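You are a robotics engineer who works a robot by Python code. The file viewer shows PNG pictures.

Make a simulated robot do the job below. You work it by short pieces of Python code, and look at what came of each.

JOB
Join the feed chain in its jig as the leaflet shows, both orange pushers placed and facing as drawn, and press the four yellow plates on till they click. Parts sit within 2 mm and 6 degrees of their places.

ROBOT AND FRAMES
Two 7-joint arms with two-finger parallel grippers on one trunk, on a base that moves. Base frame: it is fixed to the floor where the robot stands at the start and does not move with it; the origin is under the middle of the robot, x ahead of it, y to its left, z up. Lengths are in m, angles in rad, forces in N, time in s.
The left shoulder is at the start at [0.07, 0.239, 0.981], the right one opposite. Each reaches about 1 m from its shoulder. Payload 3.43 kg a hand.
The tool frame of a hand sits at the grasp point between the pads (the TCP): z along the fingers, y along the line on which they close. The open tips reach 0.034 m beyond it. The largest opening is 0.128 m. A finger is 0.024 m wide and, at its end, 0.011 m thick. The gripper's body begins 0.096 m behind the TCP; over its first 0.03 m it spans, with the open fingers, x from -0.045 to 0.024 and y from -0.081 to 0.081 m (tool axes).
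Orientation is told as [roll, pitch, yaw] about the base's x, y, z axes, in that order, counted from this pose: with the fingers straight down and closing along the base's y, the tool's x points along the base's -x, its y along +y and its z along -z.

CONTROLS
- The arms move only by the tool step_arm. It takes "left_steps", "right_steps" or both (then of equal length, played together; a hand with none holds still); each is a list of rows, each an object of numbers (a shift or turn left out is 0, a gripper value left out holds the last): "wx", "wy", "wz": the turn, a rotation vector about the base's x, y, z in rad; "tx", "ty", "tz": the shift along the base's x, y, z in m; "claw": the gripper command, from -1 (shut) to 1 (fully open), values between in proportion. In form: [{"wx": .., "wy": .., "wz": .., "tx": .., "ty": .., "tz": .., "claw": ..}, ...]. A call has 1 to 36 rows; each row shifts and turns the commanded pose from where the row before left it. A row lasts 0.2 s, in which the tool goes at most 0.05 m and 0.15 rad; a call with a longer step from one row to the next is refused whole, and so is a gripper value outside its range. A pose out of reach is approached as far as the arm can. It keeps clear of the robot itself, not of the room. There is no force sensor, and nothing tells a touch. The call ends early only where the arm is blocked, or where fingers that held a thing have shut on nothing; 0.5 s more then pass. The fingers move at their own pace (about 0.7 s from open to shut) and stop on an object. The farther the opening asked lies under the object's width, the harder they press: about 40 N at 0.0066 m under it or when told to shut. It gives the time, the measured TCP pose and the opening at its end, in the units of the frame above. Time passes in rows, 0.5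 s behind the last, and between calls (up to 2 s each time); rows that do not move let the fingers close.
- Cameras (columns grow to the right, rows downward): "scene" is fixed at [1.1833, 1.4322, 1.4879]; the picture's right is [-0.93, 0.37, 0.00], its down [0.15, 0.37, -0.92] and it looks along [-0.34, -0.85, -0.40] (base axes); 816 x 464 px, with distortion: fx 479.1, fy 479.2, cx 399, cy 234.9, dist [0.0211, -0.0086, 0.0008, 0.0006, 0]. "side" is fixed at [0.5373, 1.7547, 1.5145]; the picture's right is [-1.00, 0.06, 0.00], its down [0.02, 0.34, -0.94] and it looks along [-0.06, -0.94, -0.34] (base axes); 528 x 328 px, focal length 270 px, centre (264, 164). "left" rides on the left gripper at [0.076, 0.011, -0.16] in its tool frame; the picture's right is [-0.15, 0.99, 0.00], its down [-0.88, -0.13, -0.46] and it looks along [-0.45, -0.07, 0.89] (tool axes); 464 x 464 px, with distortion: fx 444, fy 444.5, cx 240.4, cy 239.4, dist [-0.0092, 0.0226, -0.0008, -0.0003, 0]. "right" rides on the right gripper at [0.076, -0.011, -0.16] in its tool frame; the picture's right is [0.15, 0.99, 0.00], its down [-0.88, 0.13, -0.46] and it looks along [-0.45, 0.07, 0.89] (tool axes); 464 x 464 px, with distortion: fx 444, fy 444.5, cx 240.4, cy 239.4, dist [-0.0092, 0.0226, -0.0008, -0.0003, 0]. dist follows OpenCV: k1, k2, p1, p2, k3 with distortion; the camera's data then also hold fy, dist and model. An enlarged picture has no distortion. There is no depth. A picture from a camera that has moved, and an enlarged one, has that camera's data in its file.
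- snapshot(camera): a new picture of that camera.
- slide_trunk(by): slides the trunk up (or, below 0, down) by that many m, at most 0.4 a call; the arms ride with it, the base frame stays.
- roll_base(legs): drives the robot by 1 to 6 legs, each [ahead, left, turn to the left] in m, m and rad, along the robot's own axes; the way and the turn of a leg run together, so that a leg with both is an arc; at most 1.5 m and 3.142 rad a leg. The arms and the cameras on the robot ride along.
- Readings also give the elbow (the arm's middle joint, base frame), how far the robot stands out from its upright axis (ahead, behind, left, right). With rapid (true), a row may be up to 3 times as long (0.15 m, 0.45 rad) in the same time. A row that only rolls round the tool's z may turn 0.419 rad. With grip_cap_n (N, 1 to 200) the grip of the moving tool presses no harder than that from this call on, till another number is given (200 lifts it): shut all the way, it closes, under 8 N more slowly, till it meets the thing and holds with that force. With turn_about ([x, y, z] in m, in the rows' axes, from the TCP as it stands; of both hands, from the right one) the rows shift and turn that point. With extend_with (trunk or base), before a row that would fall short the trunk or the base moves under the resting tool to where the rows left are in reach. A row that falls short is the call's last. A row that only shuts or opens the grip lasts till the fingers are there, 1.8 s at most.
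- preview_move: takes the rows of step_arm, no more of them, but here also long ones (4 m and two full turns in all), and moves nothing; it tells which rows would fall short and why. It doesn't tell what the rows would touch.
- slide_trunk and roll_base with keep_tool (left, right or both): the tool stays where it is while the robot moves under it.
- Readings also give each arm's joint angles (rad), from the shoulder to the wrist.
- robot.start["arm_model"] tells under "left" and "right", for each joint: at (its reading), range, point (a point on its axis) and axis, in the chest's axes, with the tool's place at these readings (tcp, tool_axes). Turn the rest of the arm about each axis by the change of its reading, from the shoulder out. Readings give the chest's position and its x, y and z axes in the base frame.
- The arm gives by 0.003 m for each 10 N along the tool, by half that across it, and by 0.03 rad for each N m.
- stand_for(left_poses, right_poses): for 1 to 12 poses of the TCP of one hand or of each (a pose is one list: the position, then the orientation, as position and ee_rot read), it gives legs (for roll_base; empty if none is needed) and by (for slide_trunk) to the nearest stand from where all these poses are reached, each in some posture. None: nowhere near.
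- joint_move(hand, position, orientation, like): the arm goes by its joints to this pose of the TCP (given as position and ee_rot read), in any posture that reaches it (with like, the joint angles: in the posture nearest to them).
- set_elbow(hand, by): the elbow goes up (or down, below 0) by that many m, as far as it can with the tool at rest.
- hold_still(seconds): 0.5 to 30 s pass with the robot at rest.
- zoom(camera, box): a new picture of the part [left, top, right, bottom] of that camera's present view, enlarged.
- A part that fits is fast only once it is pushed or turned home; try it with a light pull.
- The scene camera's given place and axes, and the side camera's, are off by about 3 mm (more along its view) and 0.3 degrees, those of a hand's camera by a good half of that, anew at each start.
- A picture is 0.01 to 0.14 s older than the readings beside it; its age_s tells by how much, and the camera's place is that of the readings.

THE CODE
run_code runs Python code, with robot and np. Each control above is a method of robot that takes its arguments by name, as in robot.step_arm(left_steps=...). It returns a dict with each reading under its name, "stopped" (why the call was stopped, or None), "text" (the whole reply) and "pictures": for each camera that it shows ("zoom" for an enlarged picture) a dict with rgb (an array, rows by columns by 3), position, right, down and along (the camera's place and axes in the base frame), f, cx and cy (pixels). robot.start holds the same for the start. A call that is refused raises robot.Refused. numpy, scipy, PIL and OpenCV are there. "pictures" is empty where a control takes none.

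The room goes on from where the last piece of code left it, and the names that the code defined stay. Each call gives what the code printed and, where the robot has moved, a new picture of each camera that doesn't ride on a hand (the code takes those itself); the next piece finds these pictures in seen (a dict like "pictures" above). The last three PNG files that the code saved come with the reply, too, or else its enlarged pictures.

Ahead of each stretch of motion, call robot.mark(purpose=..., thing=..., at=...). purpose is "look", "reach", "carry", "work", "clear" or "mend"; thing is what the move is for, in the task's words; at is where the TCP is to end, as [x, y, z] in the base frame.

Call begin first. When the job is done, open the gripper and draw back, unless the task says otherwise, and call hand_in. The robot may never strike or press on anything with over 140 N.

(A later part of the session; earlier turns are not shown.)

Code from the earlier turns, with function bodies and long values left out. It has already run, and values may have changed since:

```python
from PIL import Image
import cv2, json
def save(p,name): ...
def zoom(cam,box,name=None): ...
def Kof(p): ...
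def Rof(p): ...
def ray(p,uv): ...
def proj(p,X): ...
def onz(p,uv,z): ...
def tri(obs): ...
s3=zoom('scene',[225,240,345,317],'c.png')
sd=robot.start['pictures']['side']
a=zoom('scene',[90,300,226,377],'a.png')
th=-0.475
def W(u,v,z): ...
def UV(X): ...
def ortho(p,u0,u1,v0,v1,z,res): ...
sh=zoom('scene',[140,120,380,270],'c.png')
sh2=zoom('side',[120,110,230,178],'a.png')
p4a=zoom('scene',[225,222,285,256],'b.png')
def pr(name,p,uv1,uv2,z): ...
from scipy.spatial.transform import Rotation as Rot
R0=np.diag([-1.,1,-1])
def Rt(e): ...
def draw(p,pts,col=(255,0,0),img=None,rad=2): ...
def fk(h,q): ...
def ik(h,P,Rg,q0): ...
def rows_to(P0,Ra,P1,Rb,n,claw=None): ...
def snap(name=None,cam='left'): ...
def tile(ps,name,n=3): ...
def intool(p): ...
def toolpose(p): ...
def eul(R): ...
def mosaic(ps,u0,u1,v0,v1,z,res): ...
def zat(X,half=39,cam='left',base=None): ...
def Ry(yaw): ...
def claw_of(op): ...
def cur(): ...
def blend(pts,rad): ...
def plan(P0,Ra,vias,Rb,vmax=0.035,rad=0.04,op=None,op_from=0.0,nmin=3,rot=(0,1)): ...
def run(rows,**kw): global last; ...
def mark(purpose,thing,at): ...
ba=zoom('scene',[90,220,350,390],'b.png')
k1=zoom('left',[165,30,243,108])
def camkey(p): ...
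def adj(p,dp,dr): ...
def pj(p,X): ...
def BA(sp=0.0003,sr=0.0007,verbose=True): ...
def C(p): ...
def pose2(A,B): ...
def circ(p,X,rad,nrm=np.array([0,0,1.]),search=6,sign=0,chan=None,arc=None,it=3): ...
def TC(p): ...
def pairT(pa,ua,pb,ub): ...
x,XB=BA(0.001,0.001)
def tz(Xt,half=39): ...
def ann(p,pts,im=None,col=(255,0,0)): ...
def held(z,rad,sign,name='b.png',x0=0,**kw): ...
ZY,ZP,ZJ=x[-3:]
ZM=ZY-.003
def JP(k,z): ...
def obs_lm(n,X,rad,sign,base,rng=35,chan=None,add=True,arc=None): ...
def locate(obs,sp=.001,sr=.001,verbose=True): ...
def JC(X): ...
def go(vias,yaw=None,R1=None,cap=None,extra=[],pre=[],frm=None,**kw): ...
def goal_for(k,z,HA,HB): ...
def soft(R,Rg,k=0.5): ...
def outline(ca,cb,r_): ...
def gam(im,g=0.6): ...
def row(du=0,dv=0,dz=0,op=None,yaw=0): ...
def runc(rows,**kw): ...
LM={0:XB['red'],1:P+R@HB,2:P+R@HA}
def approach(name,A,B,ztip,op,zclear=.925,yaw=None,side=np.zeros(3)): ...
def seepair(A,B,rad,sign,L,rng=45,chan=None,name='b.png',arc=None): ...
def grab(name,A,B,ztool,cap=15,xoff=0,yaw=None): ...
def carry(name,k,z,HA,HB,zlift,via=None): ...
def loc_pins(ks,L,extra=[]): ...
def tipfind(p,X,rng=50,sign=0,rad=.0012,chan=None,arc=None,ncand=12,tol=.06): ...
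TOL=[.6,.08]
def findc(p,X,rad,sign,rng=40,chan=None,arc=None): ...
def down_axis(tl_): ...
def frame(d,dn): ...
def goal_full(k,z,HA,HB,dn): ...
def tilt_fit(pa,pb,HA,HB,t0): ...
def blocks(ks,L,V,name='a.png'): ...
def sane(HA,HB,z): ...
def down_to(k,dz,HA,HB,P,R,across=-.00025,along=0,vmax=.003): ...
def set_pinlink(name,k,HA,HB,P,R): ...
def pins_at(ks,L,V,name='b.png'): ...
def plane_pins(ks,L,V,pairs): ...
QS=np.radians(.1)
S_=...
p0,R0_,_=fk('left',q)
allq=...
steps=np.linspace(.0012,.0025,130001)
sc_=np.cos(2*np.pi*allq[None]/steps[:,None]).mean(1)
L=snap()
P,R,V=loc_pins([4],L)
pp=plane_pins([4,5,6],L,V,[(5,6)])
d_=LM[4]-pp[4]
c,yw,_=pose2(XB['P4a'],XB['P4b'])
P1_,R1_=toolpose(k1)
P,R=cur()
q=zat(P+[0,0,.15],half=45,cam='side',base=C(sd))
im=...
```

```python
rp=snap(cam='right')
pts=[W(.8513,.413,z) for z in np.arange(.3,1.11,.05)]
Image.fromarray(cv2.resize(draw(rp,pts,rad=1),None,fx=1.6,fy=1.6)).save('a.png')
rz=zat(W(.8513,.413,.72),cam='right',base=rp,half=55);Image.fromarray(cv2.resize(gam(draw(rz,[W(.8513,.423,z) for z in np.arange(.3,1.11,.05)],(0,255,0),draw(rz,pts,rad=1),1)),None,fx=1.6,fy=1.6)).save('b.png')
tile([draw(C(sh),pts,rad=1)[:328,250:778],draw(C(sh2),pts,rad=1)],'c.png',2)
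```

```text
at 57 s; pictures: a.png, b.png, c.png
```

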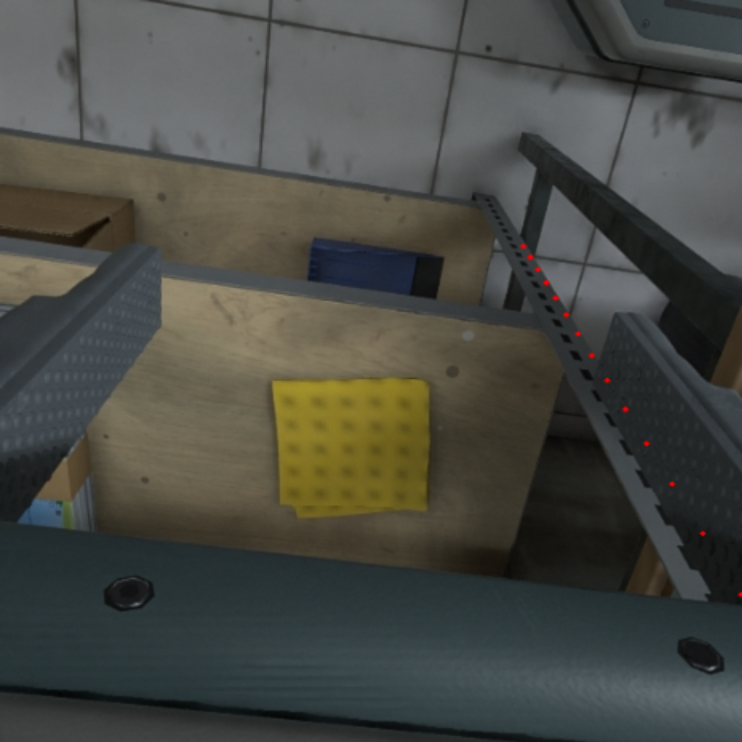

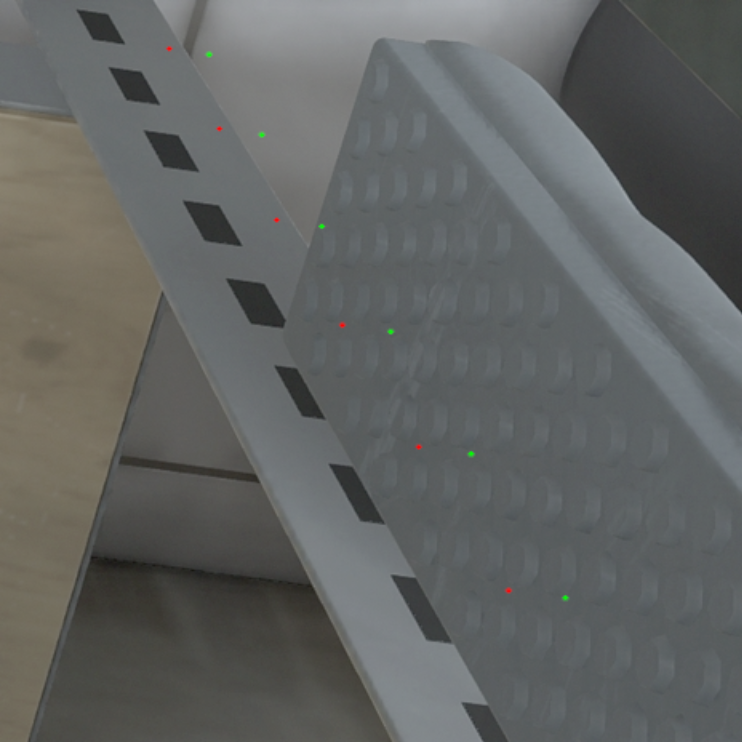

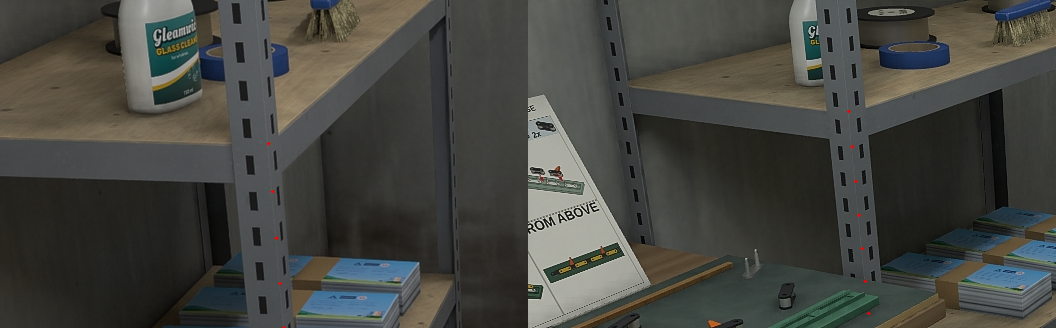

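```python
c,yw4,_=pose2(XB['P4a'],XB['P4b'])
def Rlean(yaw,lean): return Rot.from_euler('z',th+np.radians(yaw)).as_matrix()@Rot.from_euler('x',-np.radians(lean)).as_matrix()@R0
Rg=Rlean(yw4,3);tg=XB['P4b']-Rg[:,2]*(.034+.009)+W(0,.002,0);P,R=cur()
body=np.array([[xx,yy,zz] for xx in(-.022,.022) for yy in(-.064,.064) for zz in(-.096,-.146)])
print(UV(tg),'body min v',UV(tg+body@Rg.T)[:,1].min())
vias=[np.r_[P[:2],.962],W(.975,.525,.955),tg]
rows=plan(P,R,vias,Rg,rad=.03,op=.022,op_from=.35,rot=(.15,.85),vmax=.028)
pv=robot.preview_move(left_steps=rows)['text'];print(pv);assert 'every row' in pv
mark('clear','third grey pin link',P);runc([row(op=.056)],grip_cap_n=15)
mark('reach','fourth grey pin link',tg)
go(vias,R1=Rg,rad=.03,op=.022,op_from=.35,rot=(.15,.85),vmax=.028)
L=snap('a.png');zoom('scene',[200,140,336,260],'c.png')
A,B=seepair(XB['P4a'],XB['P4b'],.0012,0,L)
```

```text
[0.9912 0.4972 0.9329] body min v 0.4343424561649365
every row is in reach
stop None | cam-tcp [0.7839 0.6271 0.9184] [-0.29 -0.04 -0.61] | read [0.7842 0.6265 0.9207] op 0.0562 q [1.925, 0.307, -1.95, 2.161, 1.714, -1.164, 1.747] chest z 1.1513
stop None | cam-tcp [0.9932 0.4963 0.9342] [-2.56  0.03 22.41] | read [0.9912 0.4975 0.9359] op 0.0218 q [1.805, -0.021, -1.908, 1.236, 1.911, -1.29, 1.566] chest z 1.1515
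  rows 15 err mm [ 1.99 -0.84  1.27] deg [0.39 0.2  0.11] act-cmd [0.83   0.9082 0.9418]
   a r 1.20 e 0.02 s 0.67 off px [-24.1  11.2]
   b r 1.20 e 0.03 s 0.62 off px [-24.7   9. ]
  pose (array([1.0003, 0.4738, 0.8909]), np.float64(22.628170471538375), np.float64(0.03800000000000008)) expected z 0.89
at 62 s; pictures: scene, side, a.png, c.png, b.png
```

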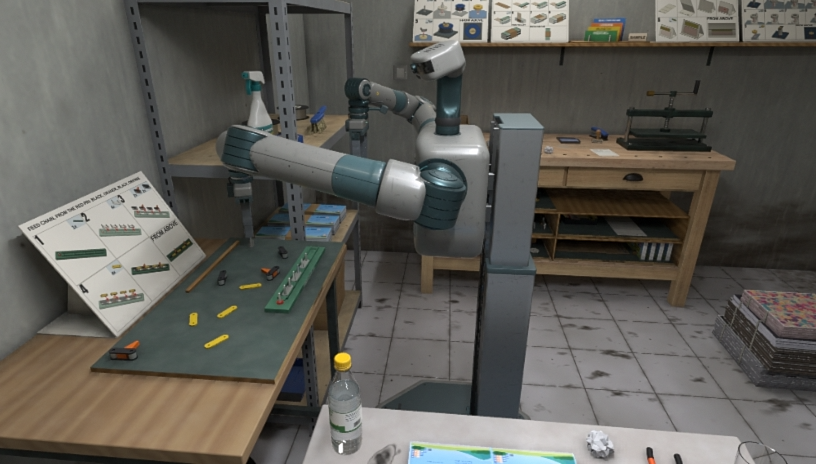

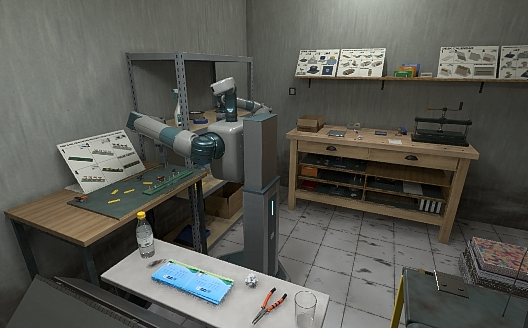

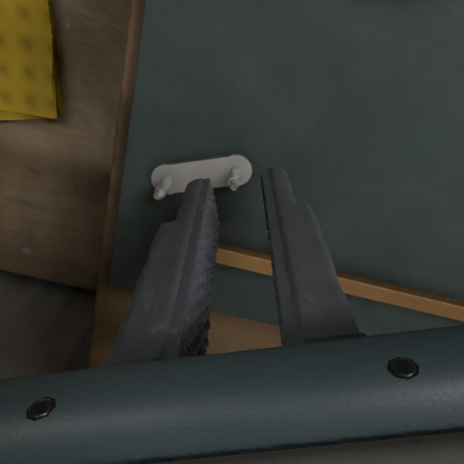

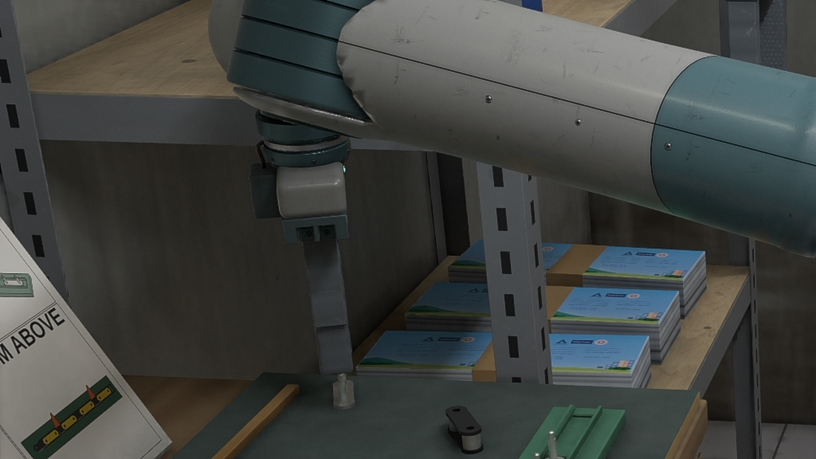

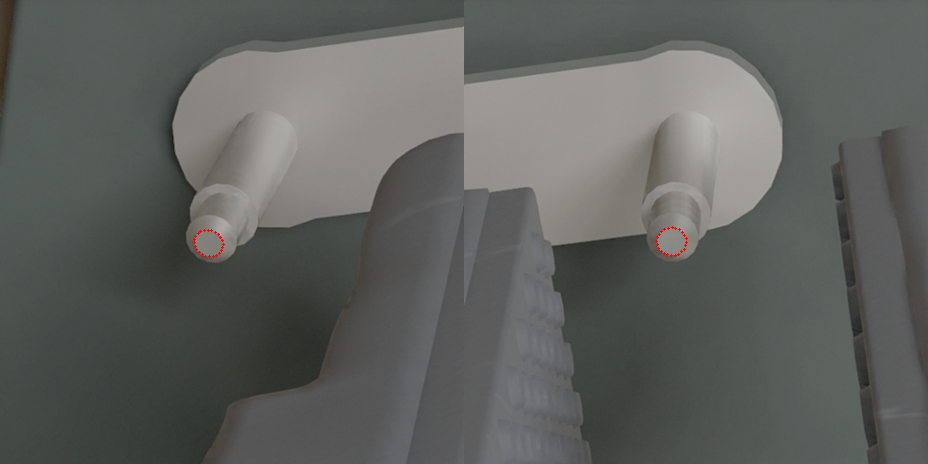

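```python
P,R=cur();Rg=Rot.from_euler('z',np.radians(.2)).as_matrix()@R
tg=B-[0,0,.010]-Rg@np.array([.002,0,.0265])
mark('reach','fourth grey pin link',tg)
go([tg+[0,0,.015],tg],R1=Rg,vmax=.012,cap=15,extra=[{'claw':-1}])
def held2(XA,XB_,rad,sign,name='b.png',**kw):
    ps=[];cs=[];ims=[]
    for X in(XA,XB_):
        X=np.array(X);p=tz(X);c_,rd,e,pts,sc_=findc(TC(p),X,rad,sign,**kw);ps.append(p);cs.append(c_);ims.append(gam(ann(p,pts)));print('  r %.2f e %.2f s %.2f'%(rd*1000,e,sc_),end='')
    A,B=pairT(ps[0],cs[0],ps[1],cs[1]);tile(ims,name,2);yaw=np.degrees(np.arctan2(B[0]-A[0],B[1]-A[1]))
    print('\n  in tool mm',((A+B)*500).round(2),'yaw',round(yaw,2));return A,B
snap('a.png')
HA,HB=held2([.002,-.038,.0165],[.002,0,.0165],.0012,0,rng=45)
```

```text
stop None | cam-tcp [0.9938 0.493  0.9069] [-2.51 -0.04 22.37] | read [0.9913 0.493  0.9062] op 0.0044 q [1.763, -0.031, -1.918, 1.225, 1.878, -1.264, 1.573] chest z 1.1515
  rows 5 err mm [-0.65 -0.18 -0.47] deg [ 0.08 -0.04 -0.25] act-cmd [0.8293 0.908  0.9414]
  r 1.20 e 0.04 s 0.67  r 1.21 e 0.20 s 0.77
  in tool mm [  1.31 -19.01  16.36] yaw -0.07
at 64 s; pictures: scene, side, a.png, b.png
```

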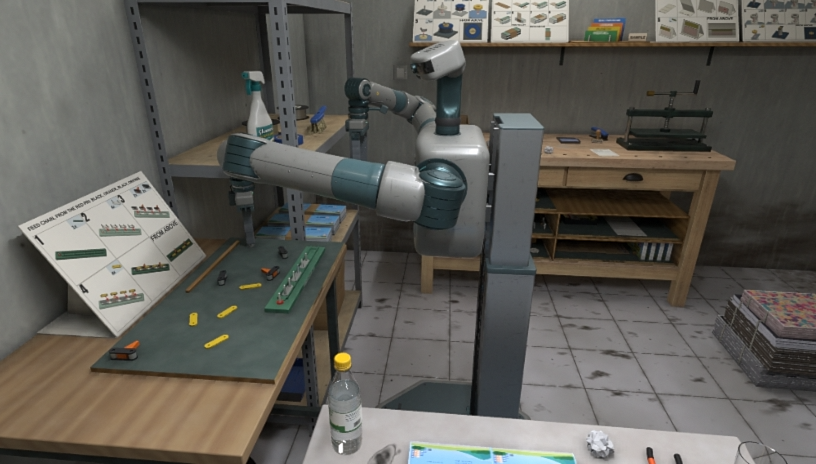

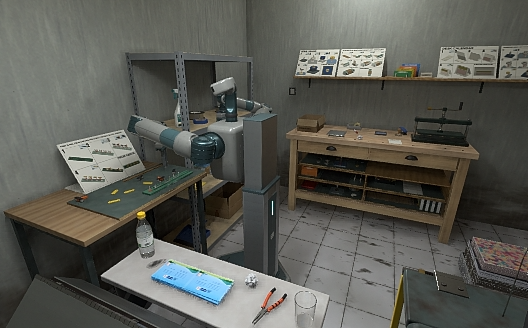

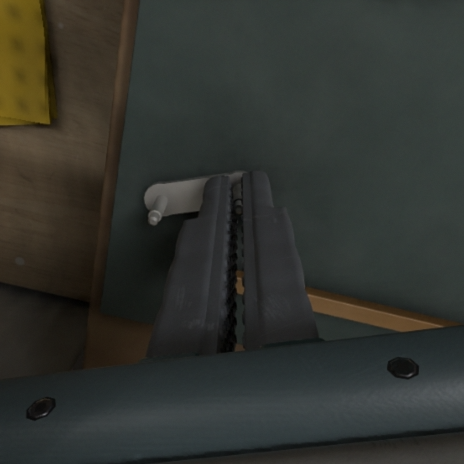

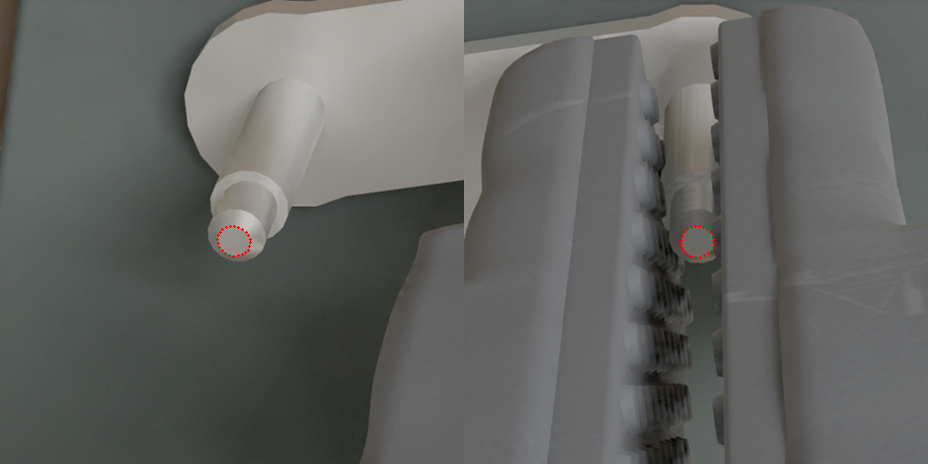

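```python
tg,Rg=goal_for(7.5,ZJ+.008,HA,HB);P,R=cur();mark('carry','fourth grey pin link',tg)
go([P+W(0,.004,.025),P+W(-.03,.05,.055),np.r_[tg[:2],P[2]+.055],tg],R1=Rg,rad=.03,rot=(.25,.85),vmax=.03)
L=snap('a.png')
HA,HB=held2(HA,HB,.0012,0,rng=40)
P,R,V=loc_pins([5,6],L)
print('pins',JC(P+R@HA).round(2),JC(P+R@HB).round(2),'pin6',JC(LM[6]))
blocks([6.5,8.5],L,V,'c.png')
```

```text
stop None | cam-tcp [0.7838 0.5713 0.927 ] [-0.24  0.16  0.03] | read [0.7838 0.5701 0.9265] op 0.0044 q [1.929, 0.173, -1.918, 2.058, 1.768, -1.162, 1.78] chest z 1.1513
  rows 14 err mm [-0.88  1.97  0.5 ] deg [-0.24  0.16  0.11] act-cmd [0.8285 0.91   0.9419]
  r 1.20 e 0.05 s 0.68  r 1.20 e 0.24 s 0.62
  in tool mm [  1.33 -18.97  16.26] yaw -0.02
   5 r 1.21 e 0.01 s 0.73 off px [26.3 -2.8]
   6 r 1.21 e 0.01 s 0.76 off px [22.4 -2.2]
  located [0.7841 0.5698 0.926 ] [-0.26  0.16  0.02] d [-1.37  0.03  1.2  -0.04 -0.37  0.01] res [-0.2  0.1  0.2 -0.1]
pins [ -0.5  303.57   7.74] [ -0.6  265.57   7.56] pin6 [ -0.4812 227.9019   0.    ]
at 68 s; pictures: scene, side, a.png, b.png, c.png
```

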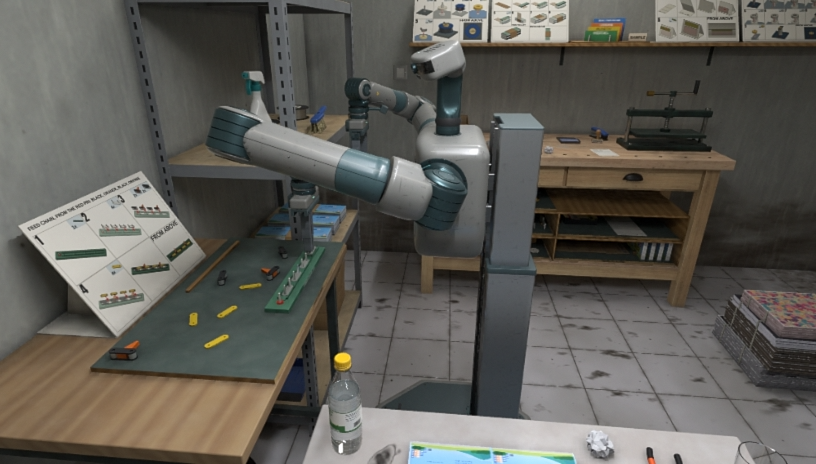

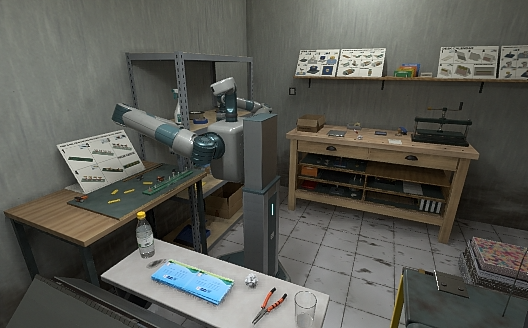

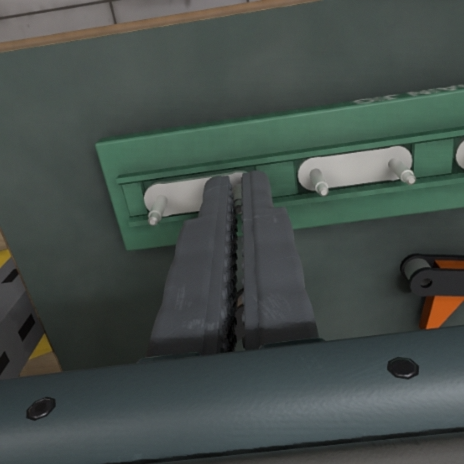

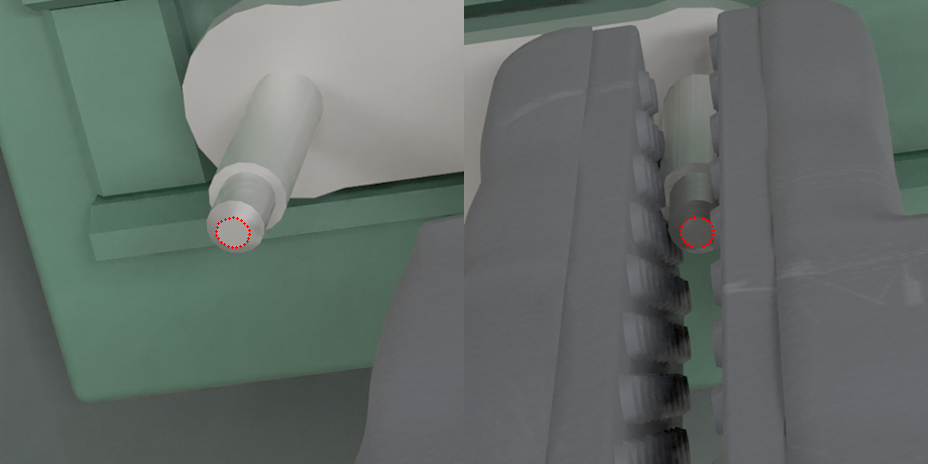

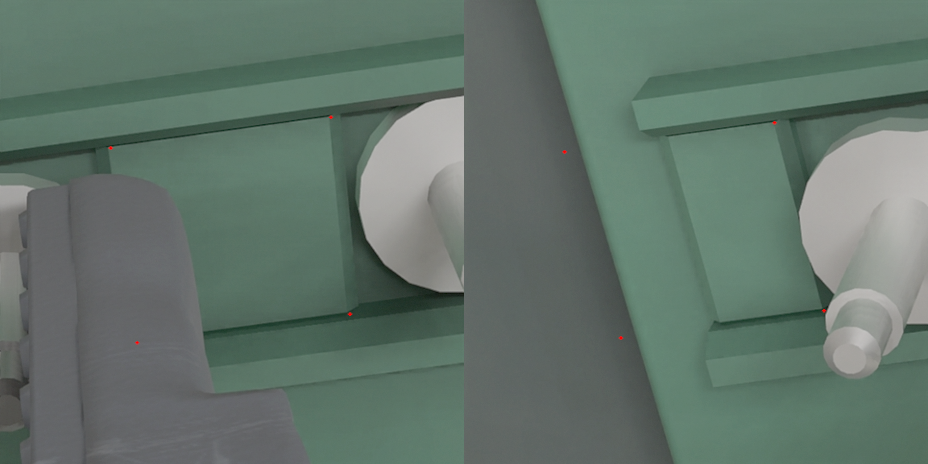

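```python
def shift(e,dz,n=2,**kw):
    """cancel the offset e (across, along in mm) early, while moving dz mm"""
    w=np.zeros(n);w[0]=1 if n<3 else .7
    if n>=3:w[1]=.3
    return runc([row(-e[0]*1e-3*k,e[1]*1e-3*k,dz*1e-3/n) for k in w],**kw)
def off4():
    global HA,HB,P,R,V,L
    L=snap();HA,HB=held2(HA,HB,.0012,0,rng=30);P,R,V=loc_pins([5,6],L)
    e=JC(P+R@((HA+HB)/2))-[-.3,38*7.5-.1,0];print('link off',e.round(2));return e
e=JC(P+R@((HA+HB)/2))-[-.3,38*7.5-.1,0]
shift(e,3.3-e[2]);e=off4()
shift(e*.7,0.2-e[2]);e=off4()
```

```text
stop None | cam-tcp [0.7837 0.5704 0.9233] [-0.15  0.15 -0.02] | read [0.7841 0.5708 0.9227] op 0.0044 q [1.923, 0.171, -1.923, 2.058, 1.759, -1.159, 1.785] chest z 1.1513
  r 1.20 e 0.03 s 0.69  r 1.20 e 0.07 s 0.60
  in tool mm [  1.32 -18.99  16.31] yaw 0.0
   5 r 1.22 e 0.02 s 0.71 off px [17.2  0.5]
   6 r 1.22 e 0.02 s 0.73 off px [12.5  0.2]
  located [0.7841 0.5697 0.922 ] [-0.18  0.16 -0.01] d [-0.6  -0.17  1.42 -0.03 -0.22 -0.41] res [-0.4 -0.5  0.4  0.5]
link off [-0.23 -0.28  3.57]
stop None | cam-tcp [0.785  0.5693 0.9194] [-0.16  0.18  0.1 ] | read [0.7831 0.5692 0.9189] op 0.0044 q [1.918, 0.168, -1.927, 2.056, 1.752, -1.155, 1.789] chest z 1.1519
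  r 1.20 e 0.00 s 0.68  r 1.20 e 0.23 s 0.61
  in tool mm [  1.34 -18.97  16.25] yaw 0.02
   5 r 1.22 e 0.03 s 0.69 off px [ 9.6 13.1]
   6 r 1.22 e 0.01 s 0.72 off px [ 6.6 13.4]
  located [0.7845 0.569  0.9181] [-0.16  0.2   0.1 ] d [-0.28 -1.    0.87  0.17 -0.15  0.01] res [-0.2  0.1  0.2 -0.1]
link off [ 0.11  0.38 -0.21]
at 69 s; pictures: scene, side, b.png, c.png
```

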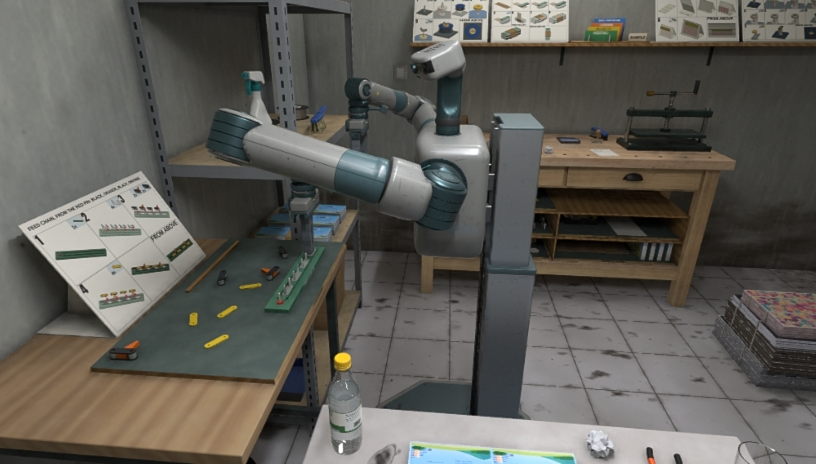

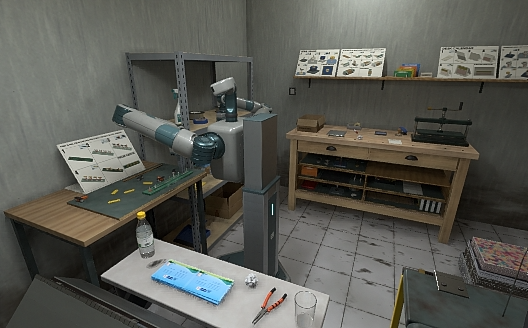

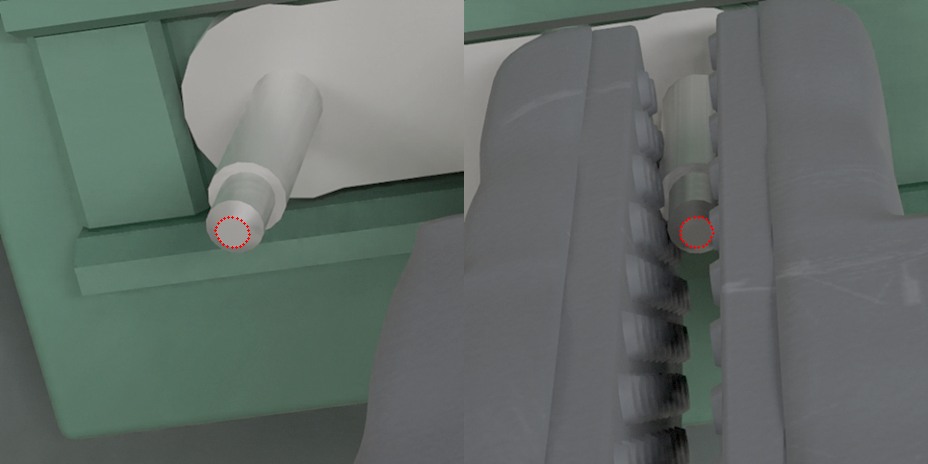

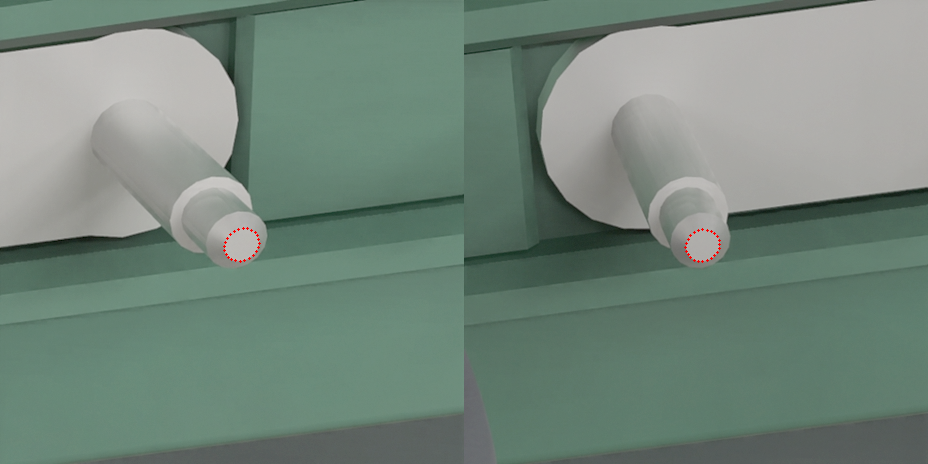

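```python
runc([row(0,.00035,.0001)]);e=off4()
if abs(e[1])<.3:
    mark('clear','fourth grey pin link',P);runc([row(op=.020)])
    L=snap();P,R,V=loc_pins([5,6],L);pp=plane_pins([5,6,7,8],L,V,[(5,6),(7,8)])
    LM[7],LM[8]=pp[7]+LM[6]-pp[6],pp[8]+LM[6]-pp[6]
    sj=zoom('scene',[225,240,345,317],'a.png')
```

```text
stop None | cam-tcp [0.785  0.5692 0.9193] [-0.19  0.18  0.08] | read [0.7831 0.5692 0.9189] op 0.0044 q [1.918, 0.168, -1.927, 2.056, 1.751, -1.155, 1.789] chest z 1.1519
  r 1.20 e 0.02 s 0.68  r 1.20 e 0.19 s 0.62
  in tool mm [  1.33 -18.98  16.26] yaw 0.02
   5 r 1.21 e 0.02 s 0.70 off px [ 8.3 12.6]
   6 r 1.21 e 0.02 s 0.75 off px [ 5.4 12.6]
  located [0.7845 0.5691 0.9181] [-0.2   0.19  0.08] d [-0.2  -0.95  0.84  0.15 -0.12 -0.12] res [-0.2 -0.1  0.2  0. ]
link off [ 0.14  0.36 -0.24]
at 70 s; pictures: scene, side, b.png, c.png
```

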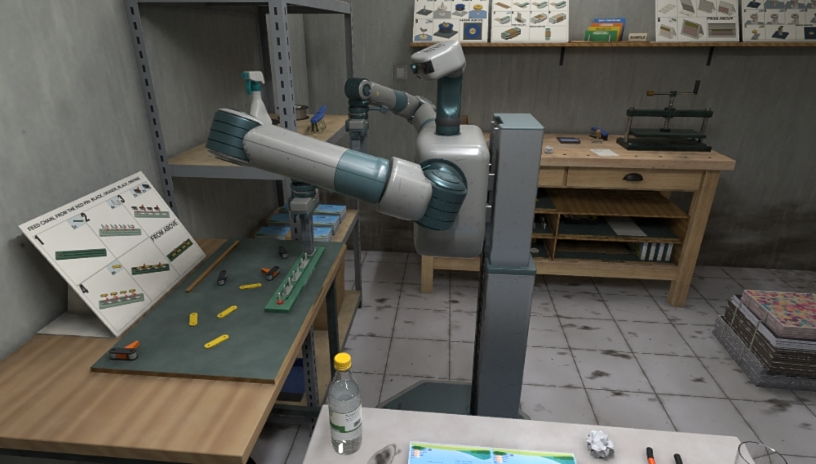

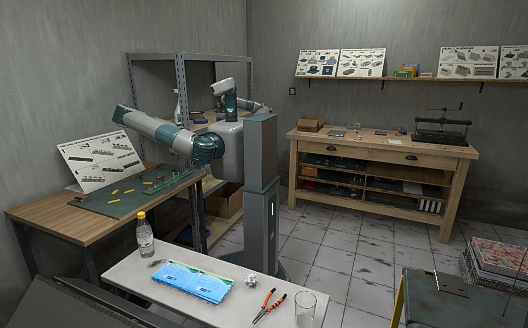

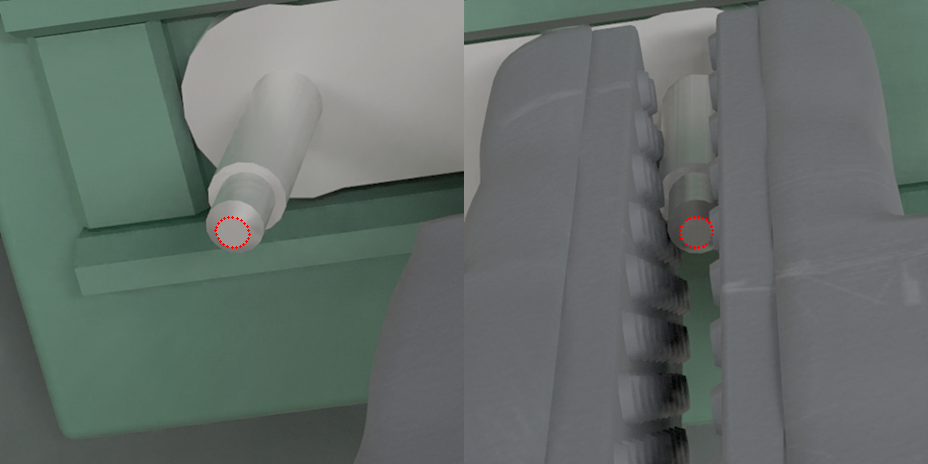

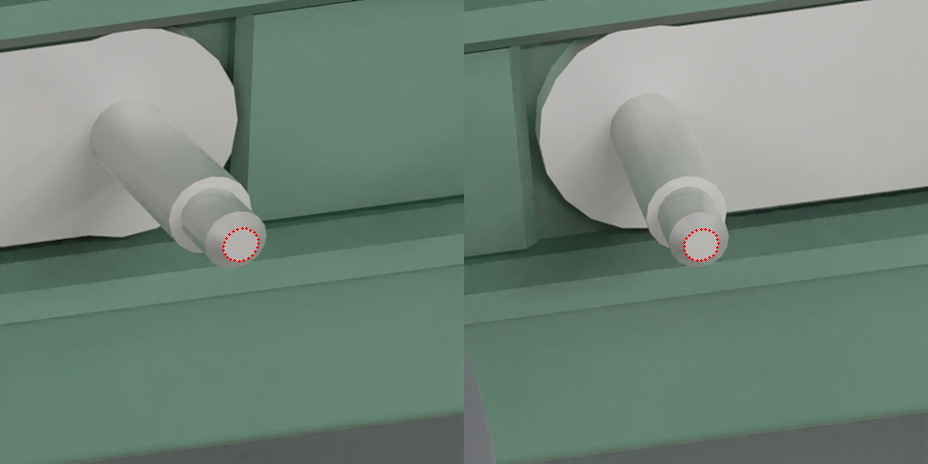

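```python
runc([row(0,.0003,.0003)]);e=off4()
if abs(e[1])<.33:
    mark('clear','fourth grey pin link',P);runc([row(op=.020)])
    L=snap();P,R,V=loc_pins([5,6],L);pp=plane_pins([5,6,7,8],L,V,[(5,6),(7,8)])
    LM[7],LM[8]=pp[7]+LM[6]-pp[6],pp[8]+LM[6]-pp[6]
    sj=zoom('scene',[225,240,345,317],'a.png')
```

```text
stop None | cam-tcp [0.7849 0.5703 0.9195] [-0.26 -0.03  0.  ] | read [0.7823 0.5707 0.9197] op 0.0044 q [1.918, 0.169, -1.927, 2.058, 1.749, -1.154, 1.789] chest z 1.1519
  r 1.20 e 0.02 s 0.68  r 1.20 e 0.20 s 0.61
  in tool mm [  1.34 -18.98  16.24] yaw 0.03
   5 r 1.21 e 0.03 s 0.70 off px [15.3 12.6]
   6 r 1.22 e 0.01 s 0.75 off px [12.  12.3]
  located [0.7843 0.5697 0.9182] [-0.27 -0.02  0.01] d [-0.64 -0.95  0.93  0.14 -0.19 -0.29] res [-0.3 -0.3  0.2  0.2]
link off [ 0.02 -0.22 -0.09]
stop None | cam-tcp [0.7847 0.5704 0.9198] [-0.24  0.01  0.  ] | read [0.7821 0.5708 0.92  ] op 0.0195 q [1.918, 0.169, -1.927, 2.058, 1.751, -1.155, 1.787] chest z 1.1519
   5 r 1.22 e 0.05 s 0.72 off px [15.1 13.4]
   6 r 1.22 e 0.02 s 0.75 off px [11.7 13.3]
  located [0.7842 0.5698 0.9185] [-0.25  0.02  0.01] d [-0.62 -1.01  0.97  0.15 -0.2  -0.24] res [-0.3 -0.2  0.2  0.2]
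  pin 5 [-0.4 -0.1  0. ] r 1.207 e 0.03
  pin 6 [-0.51 -0.07  0.  ] r 1.207 e 0.02
  pin 7 [-0.51 -0.26  0.  ] r 1.205 e 0.02
  pin 8 [-0.37 -0.27  0.  ] r 1.203 e 0.02
   gap 5 6 [-0.1  38.03  0.  ]
   gap 6 7 [-0.   37.81  0.  ]
   gap 7 8 [ 0.14 37.97  0.  ]
at 71 s; pictures: scene, side, c.png, b.png, a.png
```

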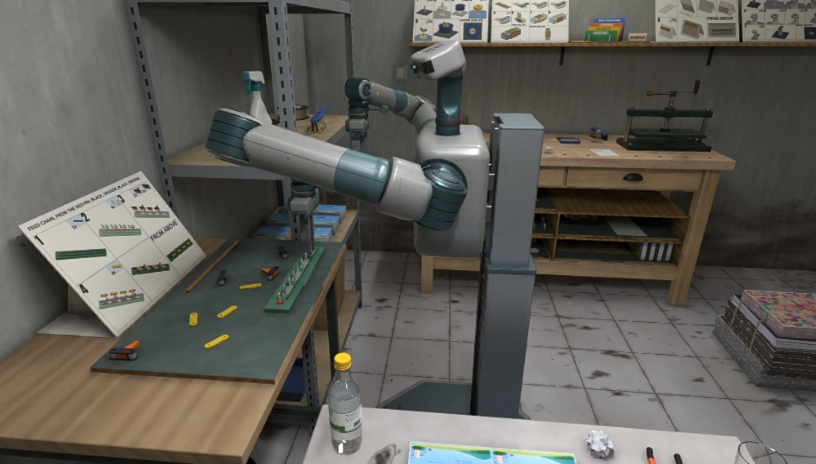

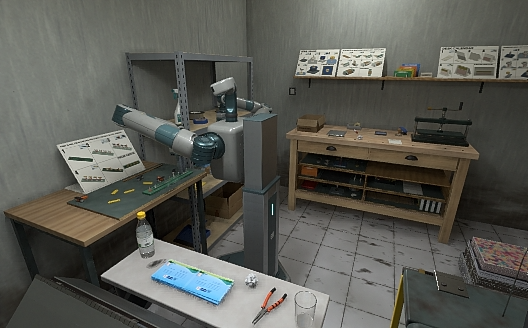

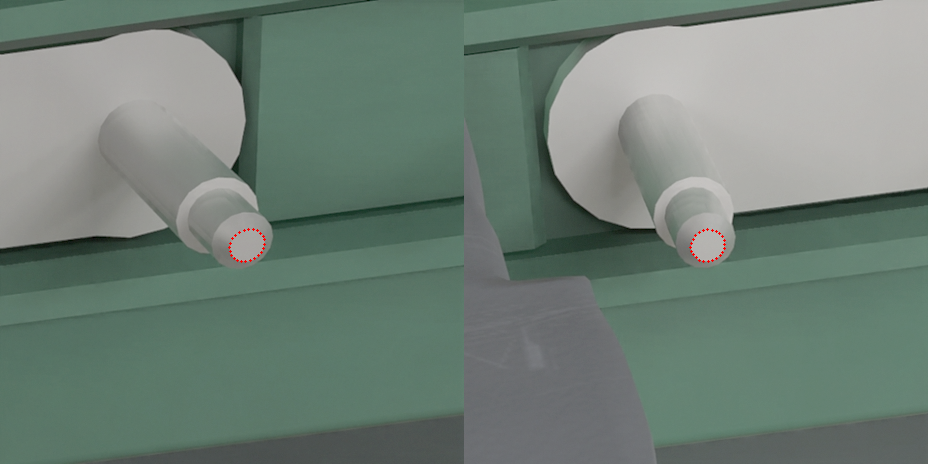

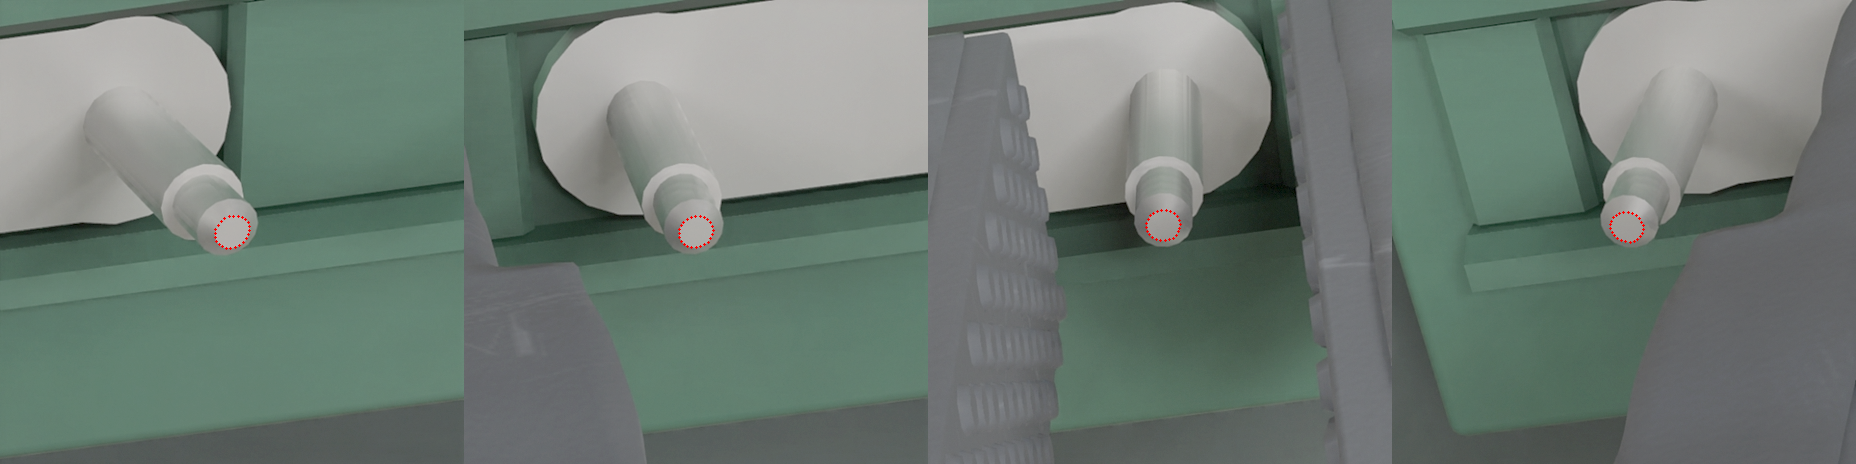

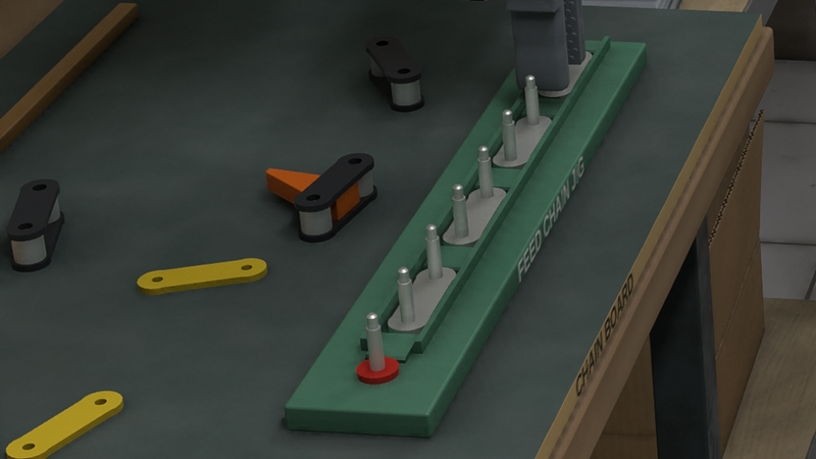

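```python
ZI=ZM+.019
IN={'B1':(s3,(382,43),(404,71)),'B2':(s3,(40,187),(26,226)),'O1':(s3,(356,160),(314,197)),'O2':(a,(250,299),(143,296))}
for k,(p,u1,u2) in IN.items():
    XB[k+'a'],XB[k+'b']=onz(C(p),u1,ZI),onz(C(p),u2,ZI);print(k,pose2(XB[k+'a'],XB[k+'b']))
def approach(name,A,B,ztip,op,zclear=.925,yaw=None,op_from=.35):
    c,yw,_=pose2(A,B);yw=yw if yaw is None else yaw;P,R=cur();tg=W(c[0],c[1],ztip+.034);zc=max(zclear+.034,tg[2]+.01)
    mark('reach',name,tg)
    go([np.r_[P[:2],zc],np.r_[tg[:2],zc],tg],yw,rad=.025,op=op,op_from=op_from,rot=(.2,.9))
    return snap('a.png')
L=approach('first black link',XB['B1a'],XB['B1b'],ZI+.008,.074,zclear=.935,op_from=.4)
TOL[:]=[.5,.07]
A,B=seepair(XB['B1a'],XB['B1b'],.0032,0,L)
```

```text
B1 (array([0.8716, 0.5481, 0.8809]), np.float64(34.63241547260505), np.float64(0.0382612005281838))
B2 (array([0.9818, 0.7212, 0.8809]), np.float64(15.310975670523106), np.float64(0.03814307122951701))
O1 (array([0.8554, 0.6803, 0.8809]), np.float64(-9.952058303156639), np.float64(0.0386141674238257))
O2 (array([1.0404, 1.0583, 0.8809]), np.float64(-86.72692251824712), np.float64(0.03783992992361653))
stop None | cam-tcp [0.8711 0.5477 0.9223] [ 0.14 -0.17 34.7 ] | read [0.8704 0.5467 0.9237] op 0.0744 q [1.916, 0.113, -1.974, 1.759, 1.861, -1.173, 2.122] chest z 1.1499
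  rows 8 err mm [-0.57 -0.44 -0.65] deg [ 0.21 -0.06  0.07] act-cmd [0.8284 0.9085 0.9414]
   a r 3.21 e 0.23 s 0.81 off px [-2.3 -4.5]
   b r 3.21 e 0.25 s 0.76 off px [-4.3 -1.4]
  pose (array([0.8714, 0.5477, 0.8812]), np.float64(34.262811671055), np.float64(0.037999999999999985)) expected z 0.8809
at 73 s; pictures: scene, side, a.png, b.png
```

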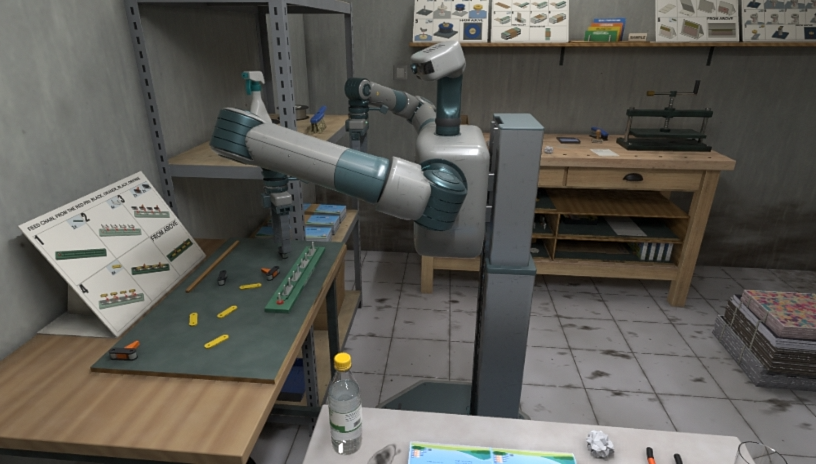

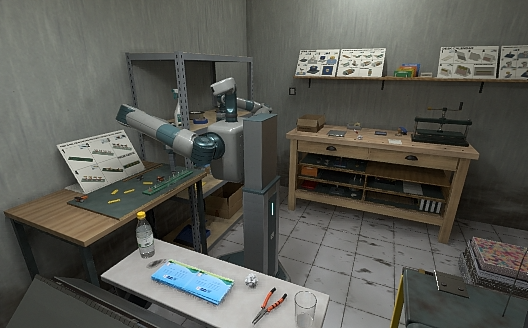

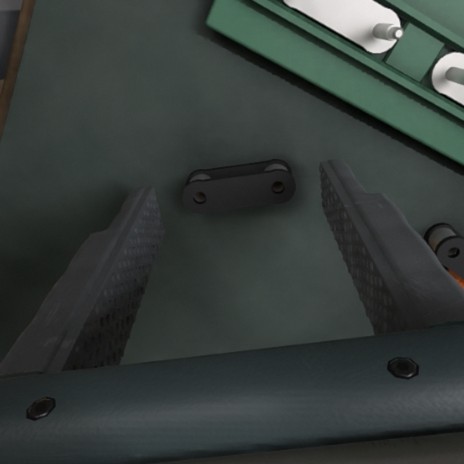

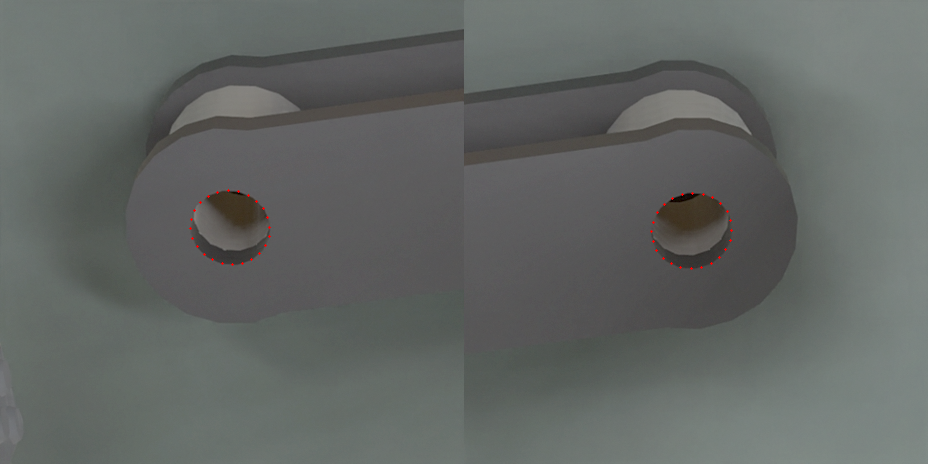

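```python
o=grab('first black link',A,B,.0163,cap=15)
Rgrasp=cur()[1]
HA,HB=held2([0,-.019,.016],[0,.019,.016],.0032,0,rng=40)
snap('a.png');zoom('scene',[262,238,302,262],'c.png')
```

```text
stop None | cam-tcp [0.8713 0.5481 0.8974] [-0.21  0.15 34.13] | read [0.8707 0.5479 0.8991] op 0.0532 q [1.885, 0.108, -2.004, 1.765, 1.822, -1.131, 2.128] chest z 1.1502
  rows 4 err mm [-0.13  0.44 -0.09] deg [-0.37  0.03 -0.14] act-cmd [0.8283 0.909  0.9413]
  r 3.21 e 0.26 s 0.73  r 3.21 e 0.25 s 0.75
  in tool mm [-0.3   0.12 16.35] yaw 0.19
at 76 s; pictures: scene, side, b.png, a.png, c.png
```

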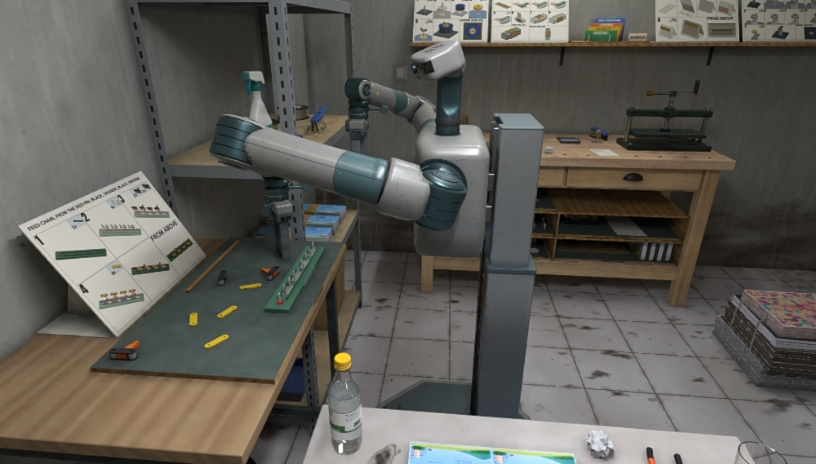

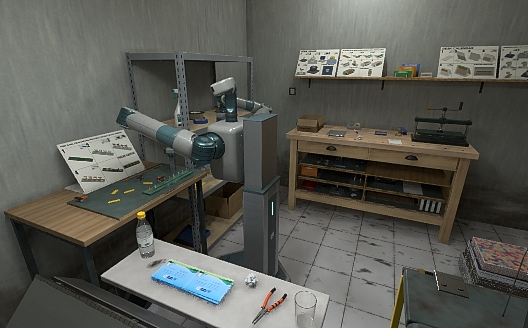

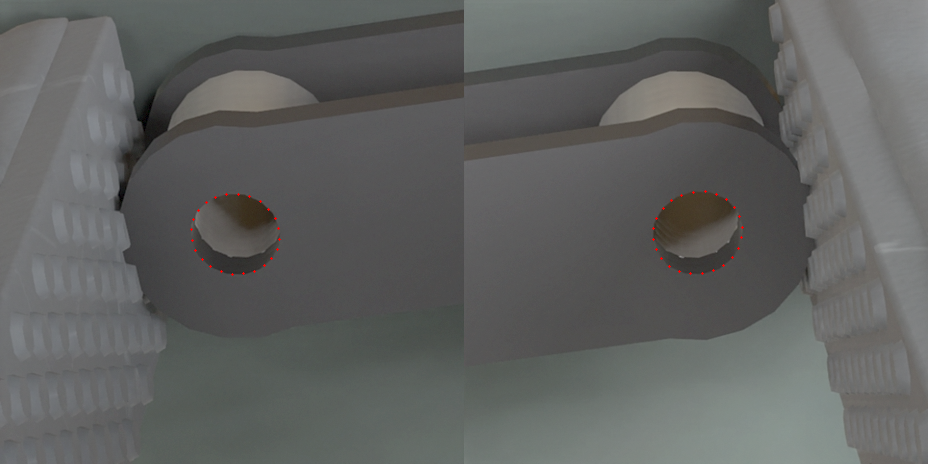

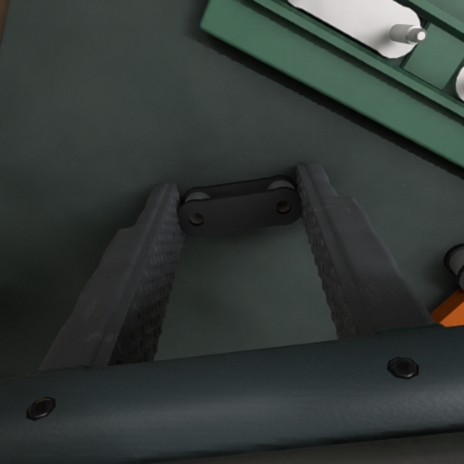

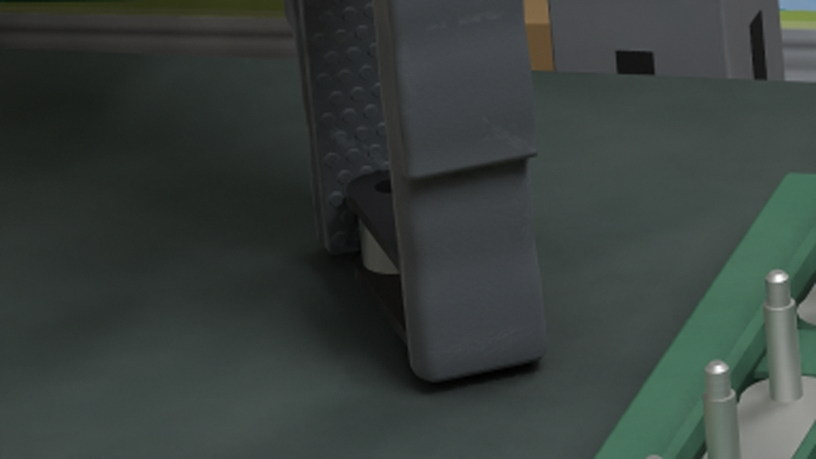

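```python
def edge_off(p,Xs,dirn,search=10):
    """offset (m, along dirn) of a straight image edge from the model points Xs"""
    g=cv2.GaussianBlur(np.asarray(p['rgb']).astype(np.float32),(0,0),.8);ss=np.arange(-search,search+.01,.2)*7e-5
    pts=np.array([proj(p,X+ss[:,None]*dirn) for X in Xs]).astype(np.float32)
    v=cv2.remap(g,pts[...,0],pts[...,1],cv2.INTER_LINEAR).mean(0);d=np.linalg.norm(np.gradient(cv2.GaussianBlur(v,(1,9),2),axis=0),axis=1)
    return ss[d.argmax()],d.max()
def link_edges(HA,HB,dn):
    F=frame(HB-HA,dn);c=(HA+HB)/2;p=TC(tz(c+[.002,0,0]));ys=np.linspace(-.008,.008,60);out=[]
    for xx,zz in((.0079,.019),(-.0079,0)):
        out.append(edge_off(p,[c+F@[xx,y,zz] for y in ys],F[:,0],search=8))
    print('  edges mm',[(round(a_*1000,2),round(float(b_),2)) for a_,b_ in out]);return out
dn=Rgrasp.T@[0,0,-1.];dn[1]=0;print(dn)
E0=link_edges(HA,HB,dn)
BA_,BB_=HA+.019*dn,HB+.019*dn
L=carry('first black link',0.5,ZJ+.004,BA_,BB_,.062)
HA,HB=held2(HA,HB,.0032,0,rng=20);link_edges(HA,HB,dn)
```

```text
[-0.0026  0.      1.    ]
  edges mm [(np.float64(0.01), 3.0), (np.float64(-0.14), 0.2)]
stop None | cam-tcp [0.7842 0.8174 0.9433] [ 0.2  -0.31 -0.09] | read [0.7835 0.8164 0.9438] op 0.0532 q [2.033, 0.806, -2.053, 2.332, 1.703, -1.26, 1.426] chest z 1.151
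  rows 15 err mm [0.53 1.21 1.77] deg [ 0.2  -0.31  0.25] act-cmd [0.8288 0.9102 0.943 ]
  r 3.22 e 0.25 s 0.78  r 3.22 e 0.24 s 0.76
  in tool mm [-0.33  0.12 16.33] yaw 0.18
  edges mm [(np.float64(0.0), 4.47), (np.float64(-0.17), 0.34)]
at 80 s; pictures: scene, side, a.png, b.png
```

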